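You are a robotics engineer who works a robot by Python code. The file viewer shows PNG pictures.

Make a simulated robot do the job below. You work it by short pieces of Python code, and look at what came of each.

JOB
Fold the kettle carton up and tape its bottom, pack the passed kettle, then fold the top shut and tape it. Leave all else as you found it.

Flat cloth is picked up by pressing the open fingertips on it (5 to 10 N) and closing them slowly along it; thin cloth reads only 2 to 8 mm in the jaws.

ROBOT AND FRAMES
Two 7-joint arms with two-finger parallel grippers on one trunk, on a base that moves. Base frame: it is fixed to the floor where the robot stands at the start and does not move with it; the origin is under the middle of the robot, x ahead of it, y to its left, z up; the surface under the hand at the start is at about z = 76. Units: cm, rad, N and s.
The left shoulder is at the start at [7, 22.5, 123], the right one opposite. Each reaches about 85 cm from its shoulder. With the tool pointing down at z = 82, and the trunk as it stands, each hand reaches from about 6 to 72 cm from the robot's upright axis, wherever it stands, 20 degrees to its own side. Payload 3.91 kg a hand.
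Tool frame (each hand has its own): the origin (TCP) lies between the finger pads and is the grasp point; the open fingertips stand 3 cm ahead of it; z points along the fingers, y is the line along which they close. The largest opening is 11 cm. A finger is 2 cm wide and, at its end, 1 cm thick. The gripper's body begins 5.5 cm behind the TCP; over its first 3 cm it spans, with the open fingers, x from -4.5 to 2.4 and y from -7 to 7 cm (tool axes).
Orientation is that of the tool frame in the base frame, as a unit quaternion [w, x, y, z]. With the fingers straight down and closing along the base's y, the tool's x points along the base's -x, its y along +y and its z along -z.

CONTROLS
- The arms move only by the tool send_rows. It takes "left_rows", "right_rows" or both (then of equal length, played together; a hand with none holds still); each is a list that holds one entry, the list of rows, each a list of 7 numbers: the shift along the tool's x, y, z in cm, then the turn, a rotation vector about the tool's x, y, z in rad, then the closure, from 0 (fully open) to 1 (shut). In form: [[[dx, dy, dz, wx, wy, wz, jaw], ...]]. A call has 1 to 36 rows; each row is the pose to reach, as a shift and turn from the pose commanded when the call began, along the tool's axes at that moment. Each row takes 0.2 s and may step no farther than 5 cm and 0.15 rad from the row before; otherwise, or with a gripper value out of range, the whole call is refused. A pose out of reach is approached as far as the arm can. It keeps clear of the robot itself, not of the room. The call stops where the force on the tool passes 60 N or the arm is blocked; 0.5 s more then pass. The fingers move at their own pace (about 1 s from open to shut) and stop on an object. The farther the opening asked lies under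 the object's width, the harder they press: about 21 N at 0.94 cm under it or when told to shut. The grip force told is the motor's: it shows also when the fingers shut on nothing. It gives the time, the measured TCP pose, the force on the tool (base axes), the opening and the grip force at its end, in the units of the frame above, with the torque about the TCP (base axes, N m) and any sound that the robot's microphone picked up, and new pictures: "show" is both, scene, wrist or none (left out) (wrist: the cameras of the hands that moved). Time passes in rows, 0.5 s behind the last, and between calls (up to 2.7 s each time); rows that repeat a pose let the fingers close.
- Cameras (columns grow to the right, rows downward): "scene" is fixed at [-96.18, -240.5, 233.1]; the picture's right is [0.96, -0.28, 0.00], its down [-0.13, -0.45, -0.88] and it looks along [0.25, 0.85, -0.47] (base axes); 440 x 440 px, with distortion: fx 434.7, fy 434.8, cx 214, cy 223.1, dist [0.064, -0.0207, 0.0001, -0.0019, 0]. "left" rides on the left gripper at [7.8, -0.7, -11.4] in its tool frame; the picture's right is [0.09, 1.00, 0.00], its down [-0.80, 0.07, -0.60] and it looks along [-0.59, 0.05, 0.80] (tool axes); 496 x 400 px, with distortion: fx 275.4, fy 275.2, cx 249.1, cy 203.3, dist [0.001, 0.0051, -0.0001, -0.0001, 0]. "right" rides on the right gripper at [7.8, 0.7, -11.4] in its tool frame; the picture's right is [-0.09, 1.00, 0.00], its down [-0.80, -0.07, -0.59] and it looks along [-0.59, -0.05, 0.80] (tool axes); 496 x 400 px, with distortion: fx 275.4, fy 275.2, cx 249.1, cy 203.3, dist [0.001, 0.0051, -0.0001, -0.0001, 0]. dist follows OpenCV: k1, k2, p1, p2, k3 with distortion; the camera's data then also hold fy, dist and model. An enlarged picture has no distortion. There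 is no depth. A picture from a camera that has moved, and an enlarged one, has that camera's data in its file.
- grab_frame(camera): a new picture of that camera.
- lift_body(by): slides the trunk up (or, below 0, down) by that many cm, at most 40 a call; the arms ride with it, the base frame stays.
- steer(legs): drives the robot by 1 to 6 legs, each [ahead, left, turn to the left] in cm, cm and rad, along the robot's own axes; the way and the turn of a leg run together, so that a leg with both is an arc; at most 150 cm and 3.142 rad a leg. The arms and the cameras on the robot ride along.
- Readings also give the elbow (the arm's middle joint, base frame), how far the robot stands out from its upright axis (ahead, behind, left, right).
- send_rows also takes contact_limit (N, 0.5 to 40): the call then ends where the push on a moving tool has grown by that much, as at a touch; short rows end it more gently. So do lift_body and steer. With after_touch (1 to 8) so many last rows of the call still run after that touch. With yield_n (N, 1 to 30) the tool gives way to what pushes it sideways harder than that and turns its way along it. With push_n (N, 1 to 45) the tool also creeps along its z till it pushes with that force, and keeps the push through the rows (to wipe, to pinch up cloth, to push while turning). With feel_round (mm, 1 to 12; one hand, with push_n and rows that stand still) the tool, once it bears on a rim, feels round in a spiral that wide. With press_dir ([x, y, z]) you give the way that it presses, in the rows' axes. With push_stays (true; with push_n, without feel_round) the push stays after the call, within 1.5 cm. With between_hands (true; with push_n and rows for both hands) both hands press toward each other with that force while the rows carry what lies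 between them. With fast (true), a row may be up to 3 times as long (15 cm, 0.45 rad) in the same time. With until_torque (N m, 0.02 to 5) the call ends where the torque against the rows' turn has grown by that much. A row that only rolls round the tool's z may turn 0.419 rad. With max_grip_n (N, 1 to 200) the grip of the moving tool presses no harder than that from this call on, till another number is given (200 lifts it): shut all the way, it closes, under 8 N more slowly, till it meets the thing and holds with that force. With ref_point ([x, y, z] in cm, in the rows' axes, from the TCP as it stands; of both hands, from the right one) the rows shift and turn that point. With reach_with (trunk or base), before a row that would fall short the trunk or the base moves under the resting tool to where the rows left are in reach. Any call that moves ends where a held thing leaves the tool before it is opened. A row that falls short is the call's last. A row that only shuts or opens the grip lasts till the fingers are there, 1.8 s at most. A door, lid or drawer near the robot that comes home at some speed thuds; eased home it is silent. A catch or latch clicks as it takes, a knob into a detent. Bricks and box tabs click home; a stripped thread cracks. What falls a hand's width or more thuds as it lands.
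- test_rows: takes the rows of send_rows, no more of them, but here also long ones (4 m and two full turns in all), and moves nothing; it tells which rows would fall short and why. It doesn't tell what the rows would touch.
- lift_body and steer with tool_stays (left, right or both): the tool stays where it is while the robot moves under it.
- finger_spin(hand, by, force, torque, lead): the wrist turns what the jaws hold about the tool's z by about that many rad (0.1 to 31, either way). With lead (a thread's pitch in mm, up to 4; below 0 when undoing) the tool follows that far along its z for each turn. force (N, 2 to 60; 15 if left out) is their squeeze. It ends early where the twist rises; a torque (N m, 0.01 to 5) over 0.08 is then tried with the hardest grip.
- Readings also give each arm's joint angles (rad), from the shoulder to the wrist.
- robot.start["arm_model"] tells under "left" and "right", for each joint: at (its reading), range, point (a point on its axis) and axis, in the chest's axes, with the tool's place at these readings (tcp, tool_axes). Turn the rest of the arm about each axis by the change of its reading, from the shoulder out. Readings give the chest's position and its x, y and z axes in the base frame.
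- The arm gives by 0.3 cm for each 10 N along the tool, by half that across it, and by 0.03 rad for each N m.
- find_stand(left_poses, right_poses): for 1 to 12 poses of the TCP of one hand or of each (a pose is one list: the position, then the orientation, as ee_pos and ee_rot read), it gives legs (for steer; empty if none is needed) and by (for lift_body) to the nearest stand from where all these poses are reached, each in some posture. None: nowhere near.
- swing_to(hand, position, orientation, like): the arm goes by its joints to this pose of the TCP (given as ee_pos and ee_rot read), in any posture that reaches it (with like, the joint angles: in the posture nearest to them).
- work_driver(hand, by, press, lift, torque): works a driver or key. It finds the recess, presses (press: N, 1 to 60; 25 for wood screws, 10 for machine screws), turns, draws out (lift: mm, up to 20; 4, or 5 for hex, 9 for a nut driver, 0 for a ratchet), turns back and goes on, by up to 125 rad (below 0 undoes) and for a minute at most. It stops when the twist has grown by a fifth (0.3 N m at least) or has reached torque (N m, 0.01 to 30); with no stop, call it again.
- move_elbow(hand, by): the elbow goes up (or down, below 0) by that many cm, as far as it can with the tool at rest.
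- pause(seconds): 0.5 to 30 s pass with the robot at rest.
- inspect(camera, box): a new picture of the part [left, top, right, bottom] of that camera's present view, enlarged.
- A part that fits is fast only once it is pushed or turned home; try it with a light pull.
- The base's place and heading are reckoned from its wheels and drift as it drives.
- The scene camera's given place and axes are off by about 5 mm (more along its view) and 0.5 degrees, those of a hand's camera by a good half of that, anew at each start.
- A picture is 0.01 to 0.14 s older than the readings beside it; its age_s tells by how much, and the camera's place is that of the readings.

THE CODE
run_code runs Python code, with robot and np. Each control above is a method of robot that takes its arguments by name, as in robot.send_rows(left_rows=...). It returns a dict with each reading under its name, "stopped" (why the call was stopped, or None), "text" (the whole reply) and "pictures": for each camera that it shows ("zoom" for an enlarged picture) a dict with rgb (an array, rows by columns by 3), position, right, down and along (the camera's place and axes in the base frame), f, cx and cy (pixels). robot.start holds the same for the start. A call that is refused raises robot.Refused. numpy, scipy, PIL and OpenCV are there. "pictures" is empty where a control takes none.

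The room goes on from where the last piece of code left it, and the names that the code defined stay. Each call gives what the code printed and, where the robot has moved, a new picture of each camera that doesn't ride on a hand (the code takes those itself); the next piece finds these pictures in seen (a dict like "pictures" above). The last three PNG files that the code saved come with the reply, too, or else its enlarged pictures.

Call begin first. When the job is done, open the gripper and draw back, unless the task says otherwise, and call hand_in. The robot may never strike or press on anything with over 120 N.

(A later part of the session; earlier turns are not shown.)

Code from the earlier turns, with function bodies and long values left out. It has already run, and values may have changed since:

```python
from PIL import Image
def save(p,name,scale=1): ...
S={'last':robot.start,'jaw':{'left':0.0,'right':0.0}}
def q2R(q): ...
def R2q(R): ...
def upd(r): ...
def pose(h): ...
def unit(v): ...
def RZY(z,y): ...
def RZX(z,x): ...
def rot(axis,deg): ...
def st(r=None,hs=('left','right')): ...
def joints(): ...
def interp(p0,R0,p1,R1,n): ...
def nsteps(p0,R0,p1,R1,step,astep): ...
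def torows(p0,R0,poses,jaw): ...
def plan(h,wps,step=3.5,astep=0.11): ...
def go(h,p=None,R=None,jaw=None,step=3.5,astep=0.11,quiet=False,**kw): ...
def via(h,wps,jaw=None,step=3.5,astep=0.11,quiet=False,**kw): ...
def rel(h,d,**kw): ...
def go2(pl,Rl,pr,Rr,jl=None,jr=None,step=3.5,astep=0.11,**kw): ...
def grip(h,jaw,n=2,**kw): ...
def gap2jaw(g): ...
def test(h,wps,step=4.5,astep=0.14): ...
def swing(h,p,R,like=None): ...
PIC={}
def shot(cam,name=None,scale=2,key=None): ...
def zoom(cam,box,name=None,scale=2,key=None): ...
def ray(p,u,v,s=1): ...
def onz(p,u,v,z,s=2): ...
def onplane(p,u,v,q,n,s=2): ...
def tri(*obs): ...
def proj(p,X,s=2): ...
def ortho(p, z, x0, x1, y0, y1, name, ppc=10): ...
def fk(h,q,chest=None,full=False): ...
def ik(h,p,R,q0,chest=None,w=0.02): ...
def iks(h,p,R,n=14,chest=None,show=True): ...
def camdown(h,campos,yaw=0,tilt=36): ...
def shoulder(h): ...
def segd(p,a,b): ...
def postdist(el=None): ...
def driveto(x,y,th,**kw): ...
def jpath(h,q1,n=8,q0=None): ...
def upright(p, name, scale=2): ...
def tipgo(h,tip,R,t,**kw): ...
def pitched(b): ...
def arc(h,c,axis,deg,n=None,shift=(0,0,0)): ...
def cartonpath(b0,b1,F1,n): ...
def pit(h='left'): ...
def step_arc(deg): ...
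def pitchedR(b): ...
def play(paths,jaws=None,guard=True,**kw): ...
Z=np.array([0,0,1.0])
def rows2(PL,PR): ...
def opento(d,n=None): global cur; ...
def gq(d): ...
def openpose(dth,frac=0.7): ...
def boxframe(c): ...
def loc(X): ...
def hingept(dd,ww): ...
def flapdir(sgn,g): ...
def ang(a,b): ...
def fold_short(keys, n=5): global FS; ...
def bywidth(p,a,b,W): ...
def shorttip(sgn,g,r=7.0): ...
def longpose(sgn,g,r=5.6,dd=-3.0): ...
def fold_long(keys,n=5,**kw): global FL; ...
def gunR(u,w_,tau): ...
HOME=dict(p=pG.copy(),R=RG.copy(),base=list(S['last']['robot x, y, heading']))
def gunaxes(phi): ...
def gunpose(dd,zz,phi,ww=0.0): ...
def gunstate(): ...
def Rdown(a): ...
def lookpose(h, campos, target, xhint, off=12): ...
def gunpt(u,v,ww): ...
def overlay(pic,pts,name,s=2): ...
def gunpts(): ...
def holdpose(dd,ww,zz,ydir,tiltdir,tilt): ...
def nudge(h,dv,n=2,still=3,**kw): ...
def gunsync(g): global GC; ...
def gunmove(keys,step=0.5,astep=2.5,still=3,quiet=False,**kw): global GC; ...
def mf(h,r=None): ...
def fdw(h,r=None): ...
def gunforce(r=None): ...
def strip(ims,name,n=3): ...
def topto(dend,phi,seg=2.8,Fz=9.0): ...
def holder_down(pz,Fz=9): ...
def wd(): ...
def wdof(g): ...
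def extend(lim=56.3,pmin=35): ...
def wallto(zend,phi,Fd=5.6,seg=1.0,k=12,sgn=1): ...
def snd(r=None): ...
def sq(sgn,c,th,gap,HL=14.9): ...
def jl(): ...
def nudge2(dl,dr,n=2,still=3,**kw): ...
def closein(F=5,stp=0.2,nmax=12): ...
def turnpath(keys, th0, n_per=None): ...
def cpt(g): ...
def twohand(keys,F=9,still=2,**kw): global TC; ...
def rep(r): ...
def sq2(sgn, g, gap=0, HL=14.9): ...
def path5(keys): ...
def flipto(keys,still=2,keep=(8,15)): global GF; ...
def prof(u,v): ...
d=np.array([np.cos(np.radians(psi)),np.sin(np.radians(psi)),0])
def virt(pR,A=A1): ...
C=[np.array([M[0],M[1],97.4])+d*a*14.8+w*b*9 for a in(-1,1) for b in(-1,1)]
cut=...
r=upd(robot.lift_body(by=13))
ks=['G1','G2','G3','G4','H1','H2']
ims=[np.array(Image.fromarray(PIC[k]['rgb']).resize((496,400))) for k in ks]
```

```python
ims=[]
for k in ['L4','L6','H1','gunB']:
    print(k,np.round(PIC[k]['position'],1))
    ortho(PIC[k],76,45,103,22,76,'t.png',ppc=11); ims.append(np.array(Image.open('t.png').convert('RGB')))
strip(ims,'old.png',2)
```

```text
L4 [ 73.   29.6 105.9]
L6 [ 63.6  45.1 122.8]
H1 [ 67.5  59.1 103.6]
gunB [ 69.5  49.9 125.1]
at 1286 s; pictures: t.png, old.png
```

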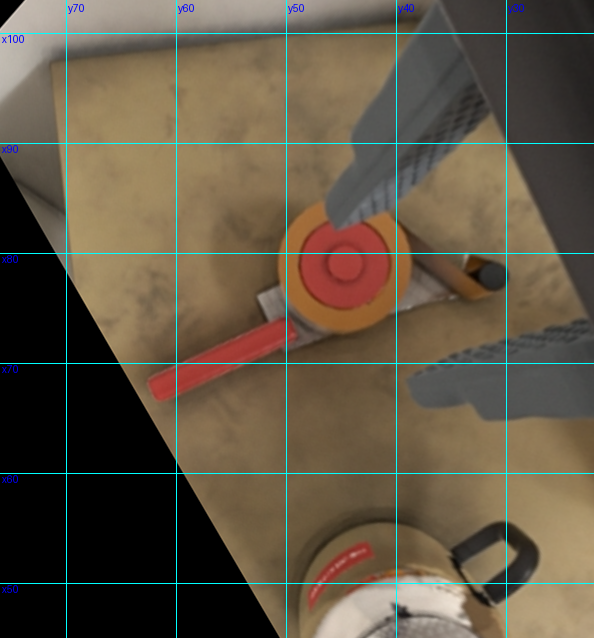

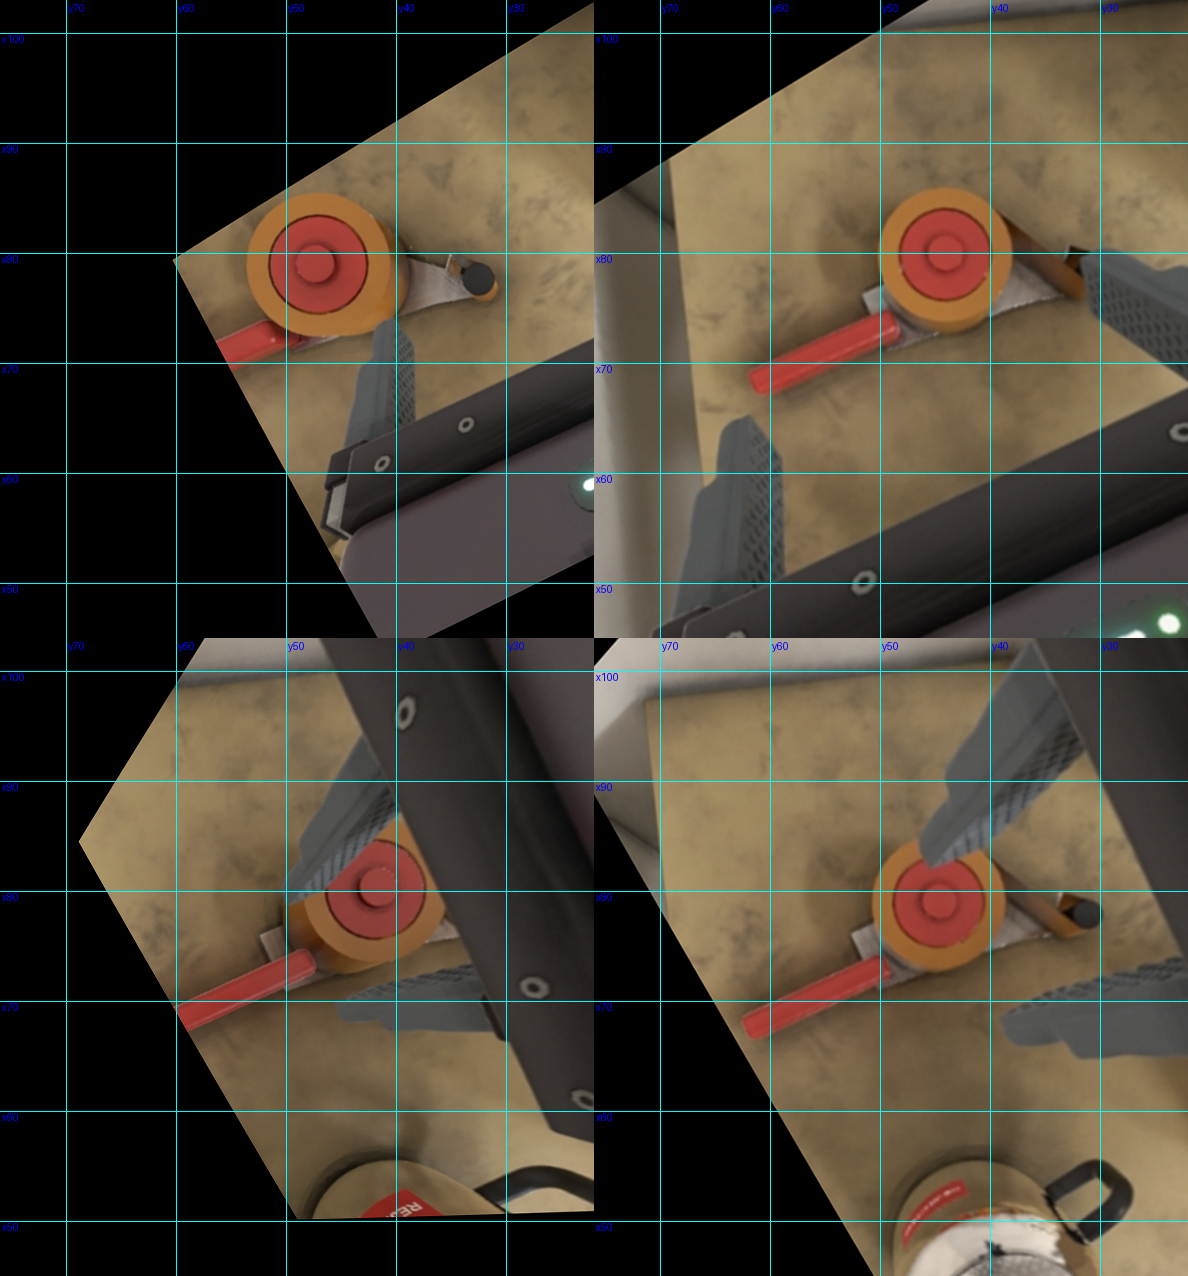

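```python
go('right',[60,-36,121],Rdown(-70),quiet=True)
r=test('left',[([68,36,116],HOME['R'])])
if 'every row' in r['text']:
    go('left',[68,36,116],HOME['R'],quiet=True); jl()
    driveto(26.5,-8,-0.12); driveto(26,4,-0.25); jl(); st()
    go('right',[52,-30,120],quiet=True)
    test('left',[(HOME['p']+[0,0,24],HOME['R'])])
p=shot('left',key='l2'); overlay(p,C,'l.png'); print(S['last']['chest position'])
```

```text
every row is in reach
[ 0.1   1.92 -0.46  1.24 -1.22  1.1   0.19] [38.05, 29.67, 142.33] post 23 []
base [26.41, -7.23, -0.115] None post 23.2
base [26.34, 3.87, -0.256] None post 25.4
[ 0.1   1.92 -0.46  1.24 -1.22  1.1   0.18] [46.23, 51.42, 142.81] post 25 []
l p [76.79, 51.42, 115.91] z [ 0.13 -0.61 -0.78] y [ 0.98  0.22 -0.  ] F [-0.2, 0.2, -3.8] T [0.34, 0.16, 0.0] gap 2.19 g 20.8
r p [54.15, -17.29, 120.81] z [-0.  0. -1.] y [-0.99 -0.14  0.  ] F [0.6, -1.2, 0.0] T [-0.01, 0.03, 0.0] gap 6.98 g 0.1
   stops so far: 2
every row is in reach
[26.32, 3.99, 133.22]
at 1299 s; pictures: scene, l.png
```

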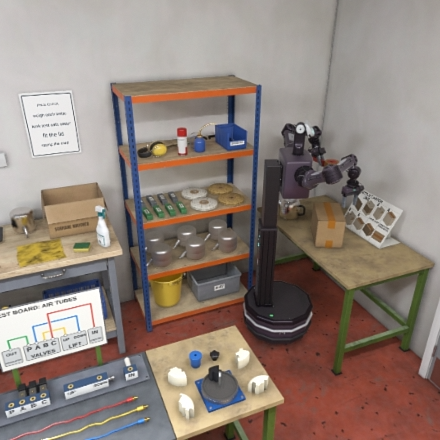

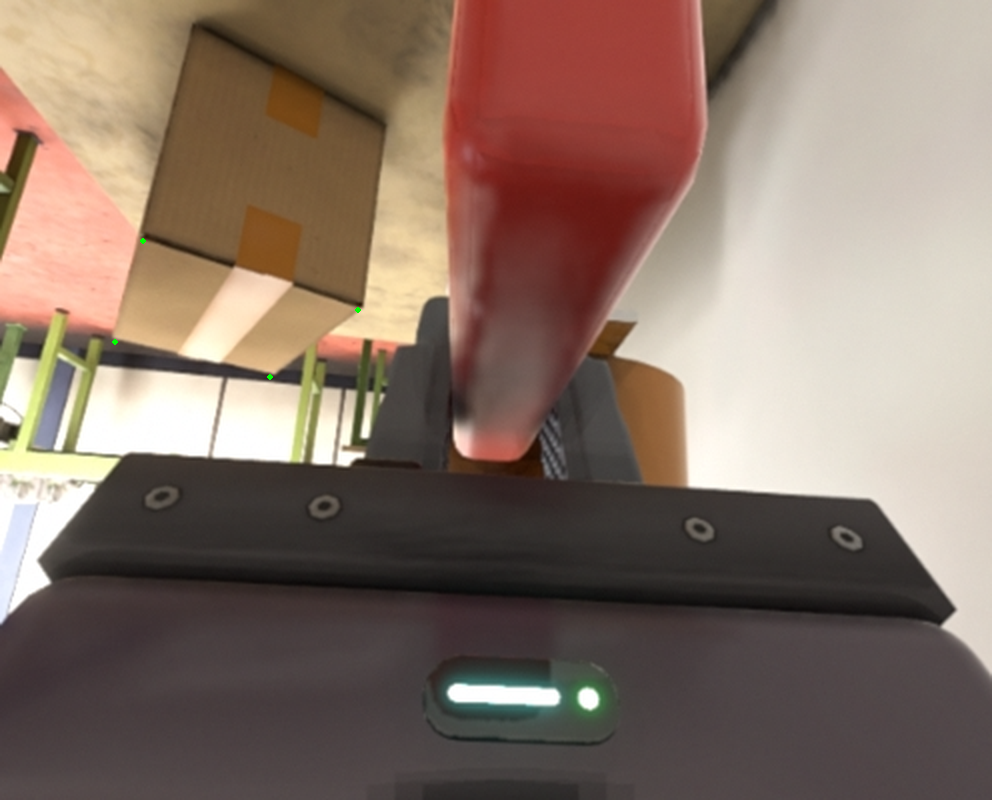

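```python
go('left',HOME['p']+[0,0,24],HOME['R'],quiet=True)
r=upd(robot.lift_body(by=125.8-S['last']['chest position'][2])); print(r['chest position'],pose('left')[0])
go('left',HOME['p']+[0,0,3],HOME['R'],step=2.5)
r=go('left',HOME['p']+[0,0,-0.3],HOME['R'],step=0.4,contact_limit=3); jl()
for k in range(3):
    if mf('left')[2]<0.3: nudge('left',[0,0,-0.1]); st(hs=('left',))
if mf('left')[2]>-0.8:
    grip('left',gap2jaw(4.6),n=4); print(snd())
    p0,R0=pose('left'); go('left',p0-5*R0[:,2]+[0,0,2],step=1.5,quiet=True)
    go('left',p0-8*R0[:,2]+[0,0,12],step=2.5,quiet=True)
    r=upd(robot.lift_body(by=12))
    go('left',[72,46,112],RZX(-Z*np.cos(np.radians(-15))+np.array([0.42,-0.91,0])*np.sin(np.radians(-15)),[-0.42,0.91,0])); jl()
    p=shot('left','l.png',key='gunE'); ortho(p,76,45,103,22,76,'t.png',ppc=11)
```

```text
[26.35, 3.96, 125.92] [71.67 52.5  95.64]
l p [71.88, 52.33, 81.99] z [ 0.26 -0.56 -0.79] y [0.91 0.42 0.  ] F [0.8, -0.5, -4.5] T [0.26, 0.18, 0.01] gap 2.19 g 20.9
   left joints allow a turn about the tool's z of: [3.665, -2.269] | stops so far: 2
l p [71.55, 52.36, 79.19] z [ 0.27 -0.56 -0.78] y [0.9  0.43 0.  ] F [0.3, 0.6, -0.7] T [0.19, 0.25, -0.01] gap 2.19 g 20.8
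  STOPPED: stopped in row 8 (left hand): the force on the tool changed by as much as was asked; the commanded pose now lies on the row's line, as far along as the tool got
   left joints allow a turn about the tool's z of: [3.84, -2.094] | stops so far: 2 | stopped in row 8 (left hand): the force on the tool changed by as much as was asked; the commanded pose now lies on the row's line, as far along as the tool got
[ 0.74  1.53 -1.81  1.16 -0.03  0.87  0.81] [47.32, 52.43, 122.96] post 26 ["stopped in row 8 (left hand): the force on the tool changed by as much as was asked; the commanded pose now lies on the row's line, as far along as the tool got"]
l p [71.53, 52.41, 79.22] z [ 0.27 -0.56 -0.78] y [0.9  0.43 0.  ] F [-1.0, 0.2, 2.8] T [0.12, 0.27, -0.02] gap 2.19 g 20.8
   left joints allow a turn about the tool's z of: [3.84, -2.094] | stops so far: 2
l p [71.49, 52.4, 79.21] z [ 0.27 -0.56 -0.78] y [0.9  0.43 0.  ] F [-0.4, 0.4, -0.1] T [0.03, -0.01, 0.03] gap 4.58 g 0.1
   left joints allow a turn about the tool's z of: [3.84, -2.094] | stops so far: 2
[]
l p [72.03, 45.96, 111.99] z [-0.11  0.23 -0.97] y [ 0.91  0.42 -0.01] F [-0.6, -1.4, 0.2] T [-0.03, 0.01, 0.01] gap 4.58 g 0.1
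   left joints allow a turn about the tool's z of: [4.189, -1.92] | stops so far: 2
[-0.27  1.93 -0.02  1.83 -1.42  0.12  0.99] [49.87, 49.76, 147.32] post 26 []
at 1321 s; pictures: scene, l.png, t.png
```

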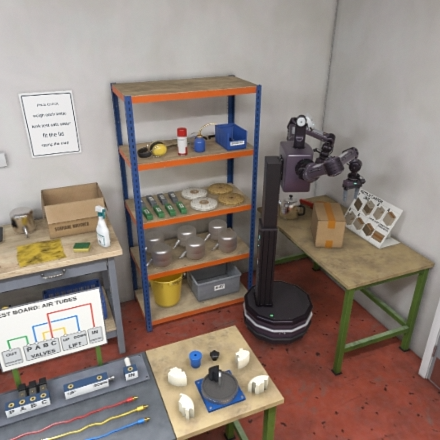

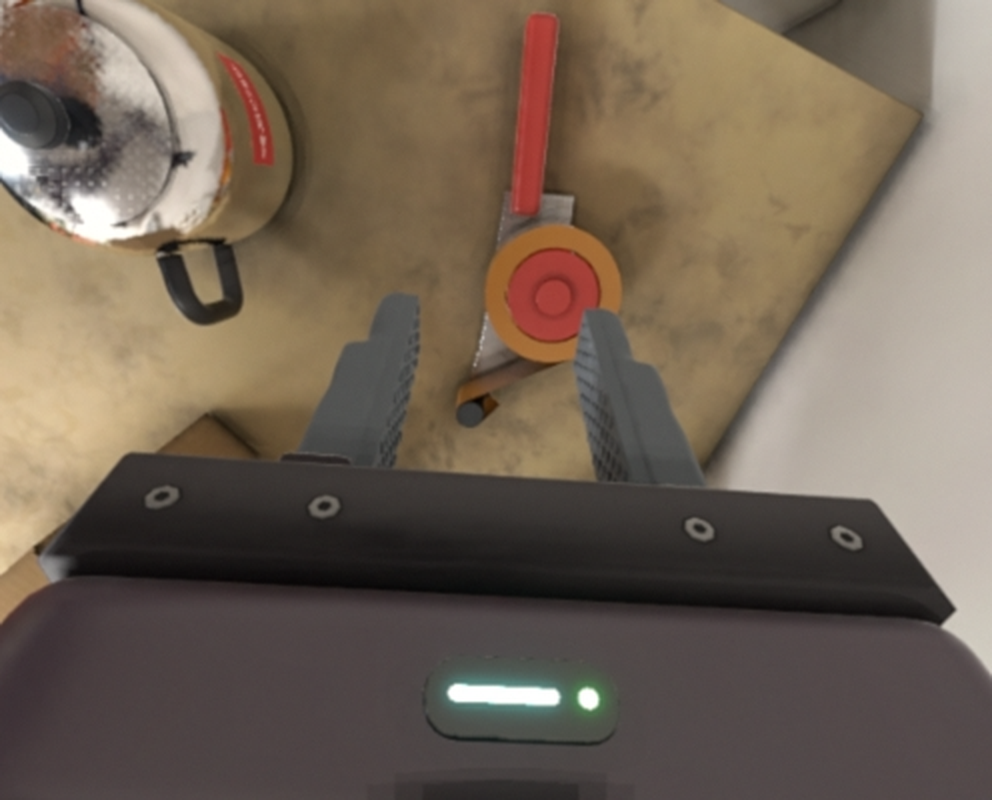

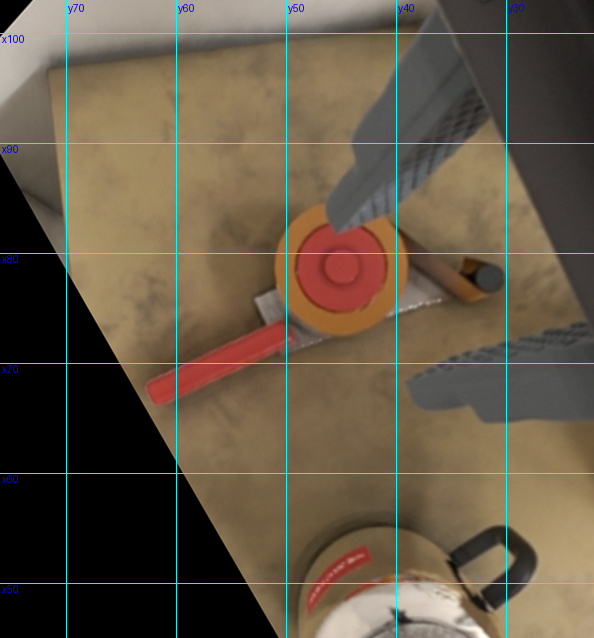

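```python
go2([70,32,116],None,None,None,jl=0.0,jr=0.0); jl()
driveto(24,-8,-0.2); driveto(14,-20,-0.15); jl(); st()
pr=lookpose('right',[56,-10,130],[59.2,1.7,97],-d,off=14); r=test('right',[pr])
upd(robot.pause(seconds=8))
s=shot('scene',key='end'); s0=robot.start['pictures']['scene']
df=np.clip(np.abs(s['rgb'].astype(int)-s0['rgb'].astype(int))*3,0,255).astype(np.uint8)
strip([s0['rgb'],s['rgb'],df],'cmp.png',3)
zoom('scene',[295,180,405,270],'z.png'); shot('left','l.png')
```

```text
l p [69.92, 31.9, 116.22] z [-0.11  0.23 -0.97] y [ 0.91  0.42 -0.  ] F [-0.3, -0.4, 0.5] T [0.04, -0.01, -0.04] gap 10.98 g 0.1
r p [52.18, -30.15, 124.3] z [-0.  0. -1.] y [-0.99 -0.14  0.  ] F [0.1, 0.5, -0.4] T [0.01, 0.0, 0.03] gap 11.0 g 0.0
   left joints allow a turn about the tool's z of: [4.538, -1.396] | right joints allow a turn about the tool's z of: [2.269, -3.665] | stops so far: 2
[-0.41  2.3   0.22  2.13 -1.25  0.4   1.5 ] [53.01, 43.07, 155.48] post 28 []
base [23.72, -8.08, -0.194] None post 28.7
base [13.53, -20.49, -0.15] None post 25.3
[-0.41  2.3   0.22  2.13 -1.25  0.4   1.5 ] [36.97, 21.6, 155.31] post 25 []
l p [54.55, 11.75, 116.5] z [-0.13  0.22 -0.97] y [ 0.86  0.51 -0.  ] F [0.0, -0.4, -0.6] T [-0.03, -0.01, 0.01] gap 10.98 g 0.0
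r p [42.88, -51.81, 124.34] z [-0.  0. -1.] y [-0.97 -0.24  0.  ] F [-0.2, -0.1, 0.1] T [0.0, 0.01, -0.02] gap 11.0 g 0.0
   stops so far: 2
right hand would fall short: row 1 (row 1: the arm would meet the robot's body; short by 9.6 cm and 0.105 rad; no clear posture reaches the last pose from here; it does with the base 7.1 cm ahead and 7.1 to the left; it does with the tool turned by [0.471, 0.209, -0.035] rad about the base axes; with reach_with the robot looks for a place from which the rows are in reach)
at 1336 s; pictures: scene, cmp.png, z.png, l.png
```

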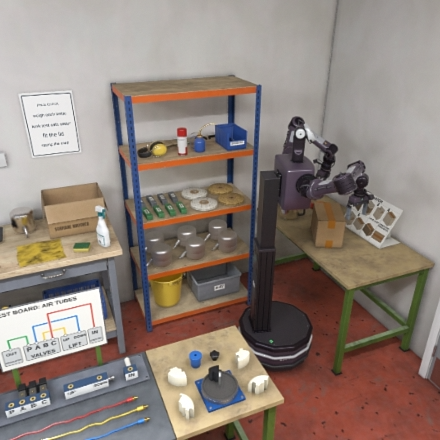

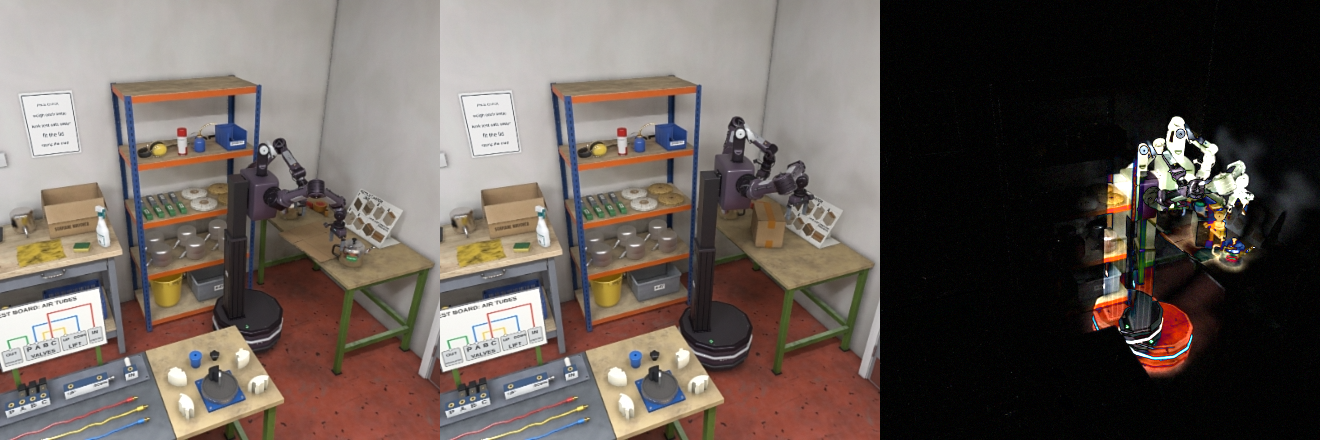

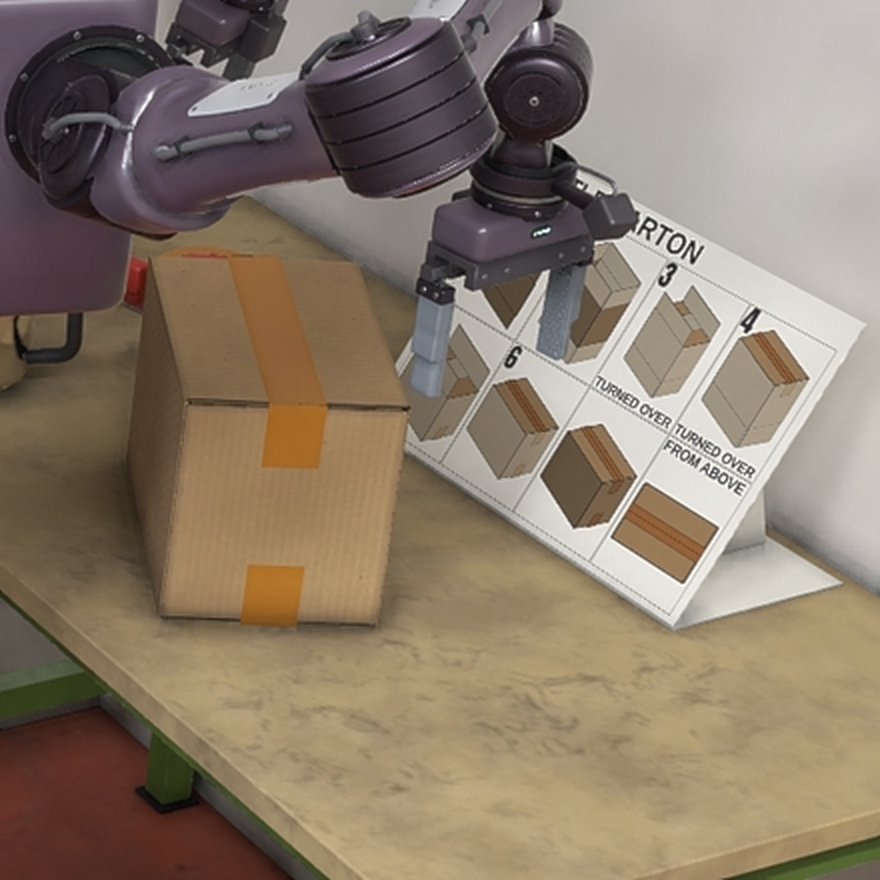

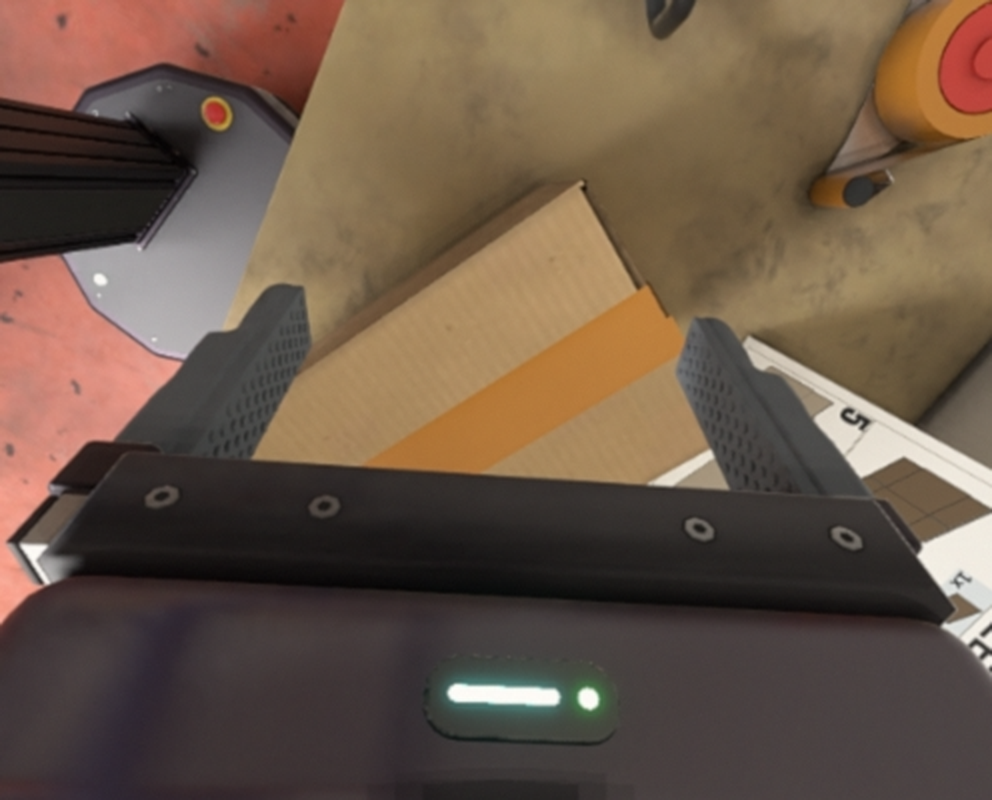

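Request:
hand_in()

```text
Handed in.
```

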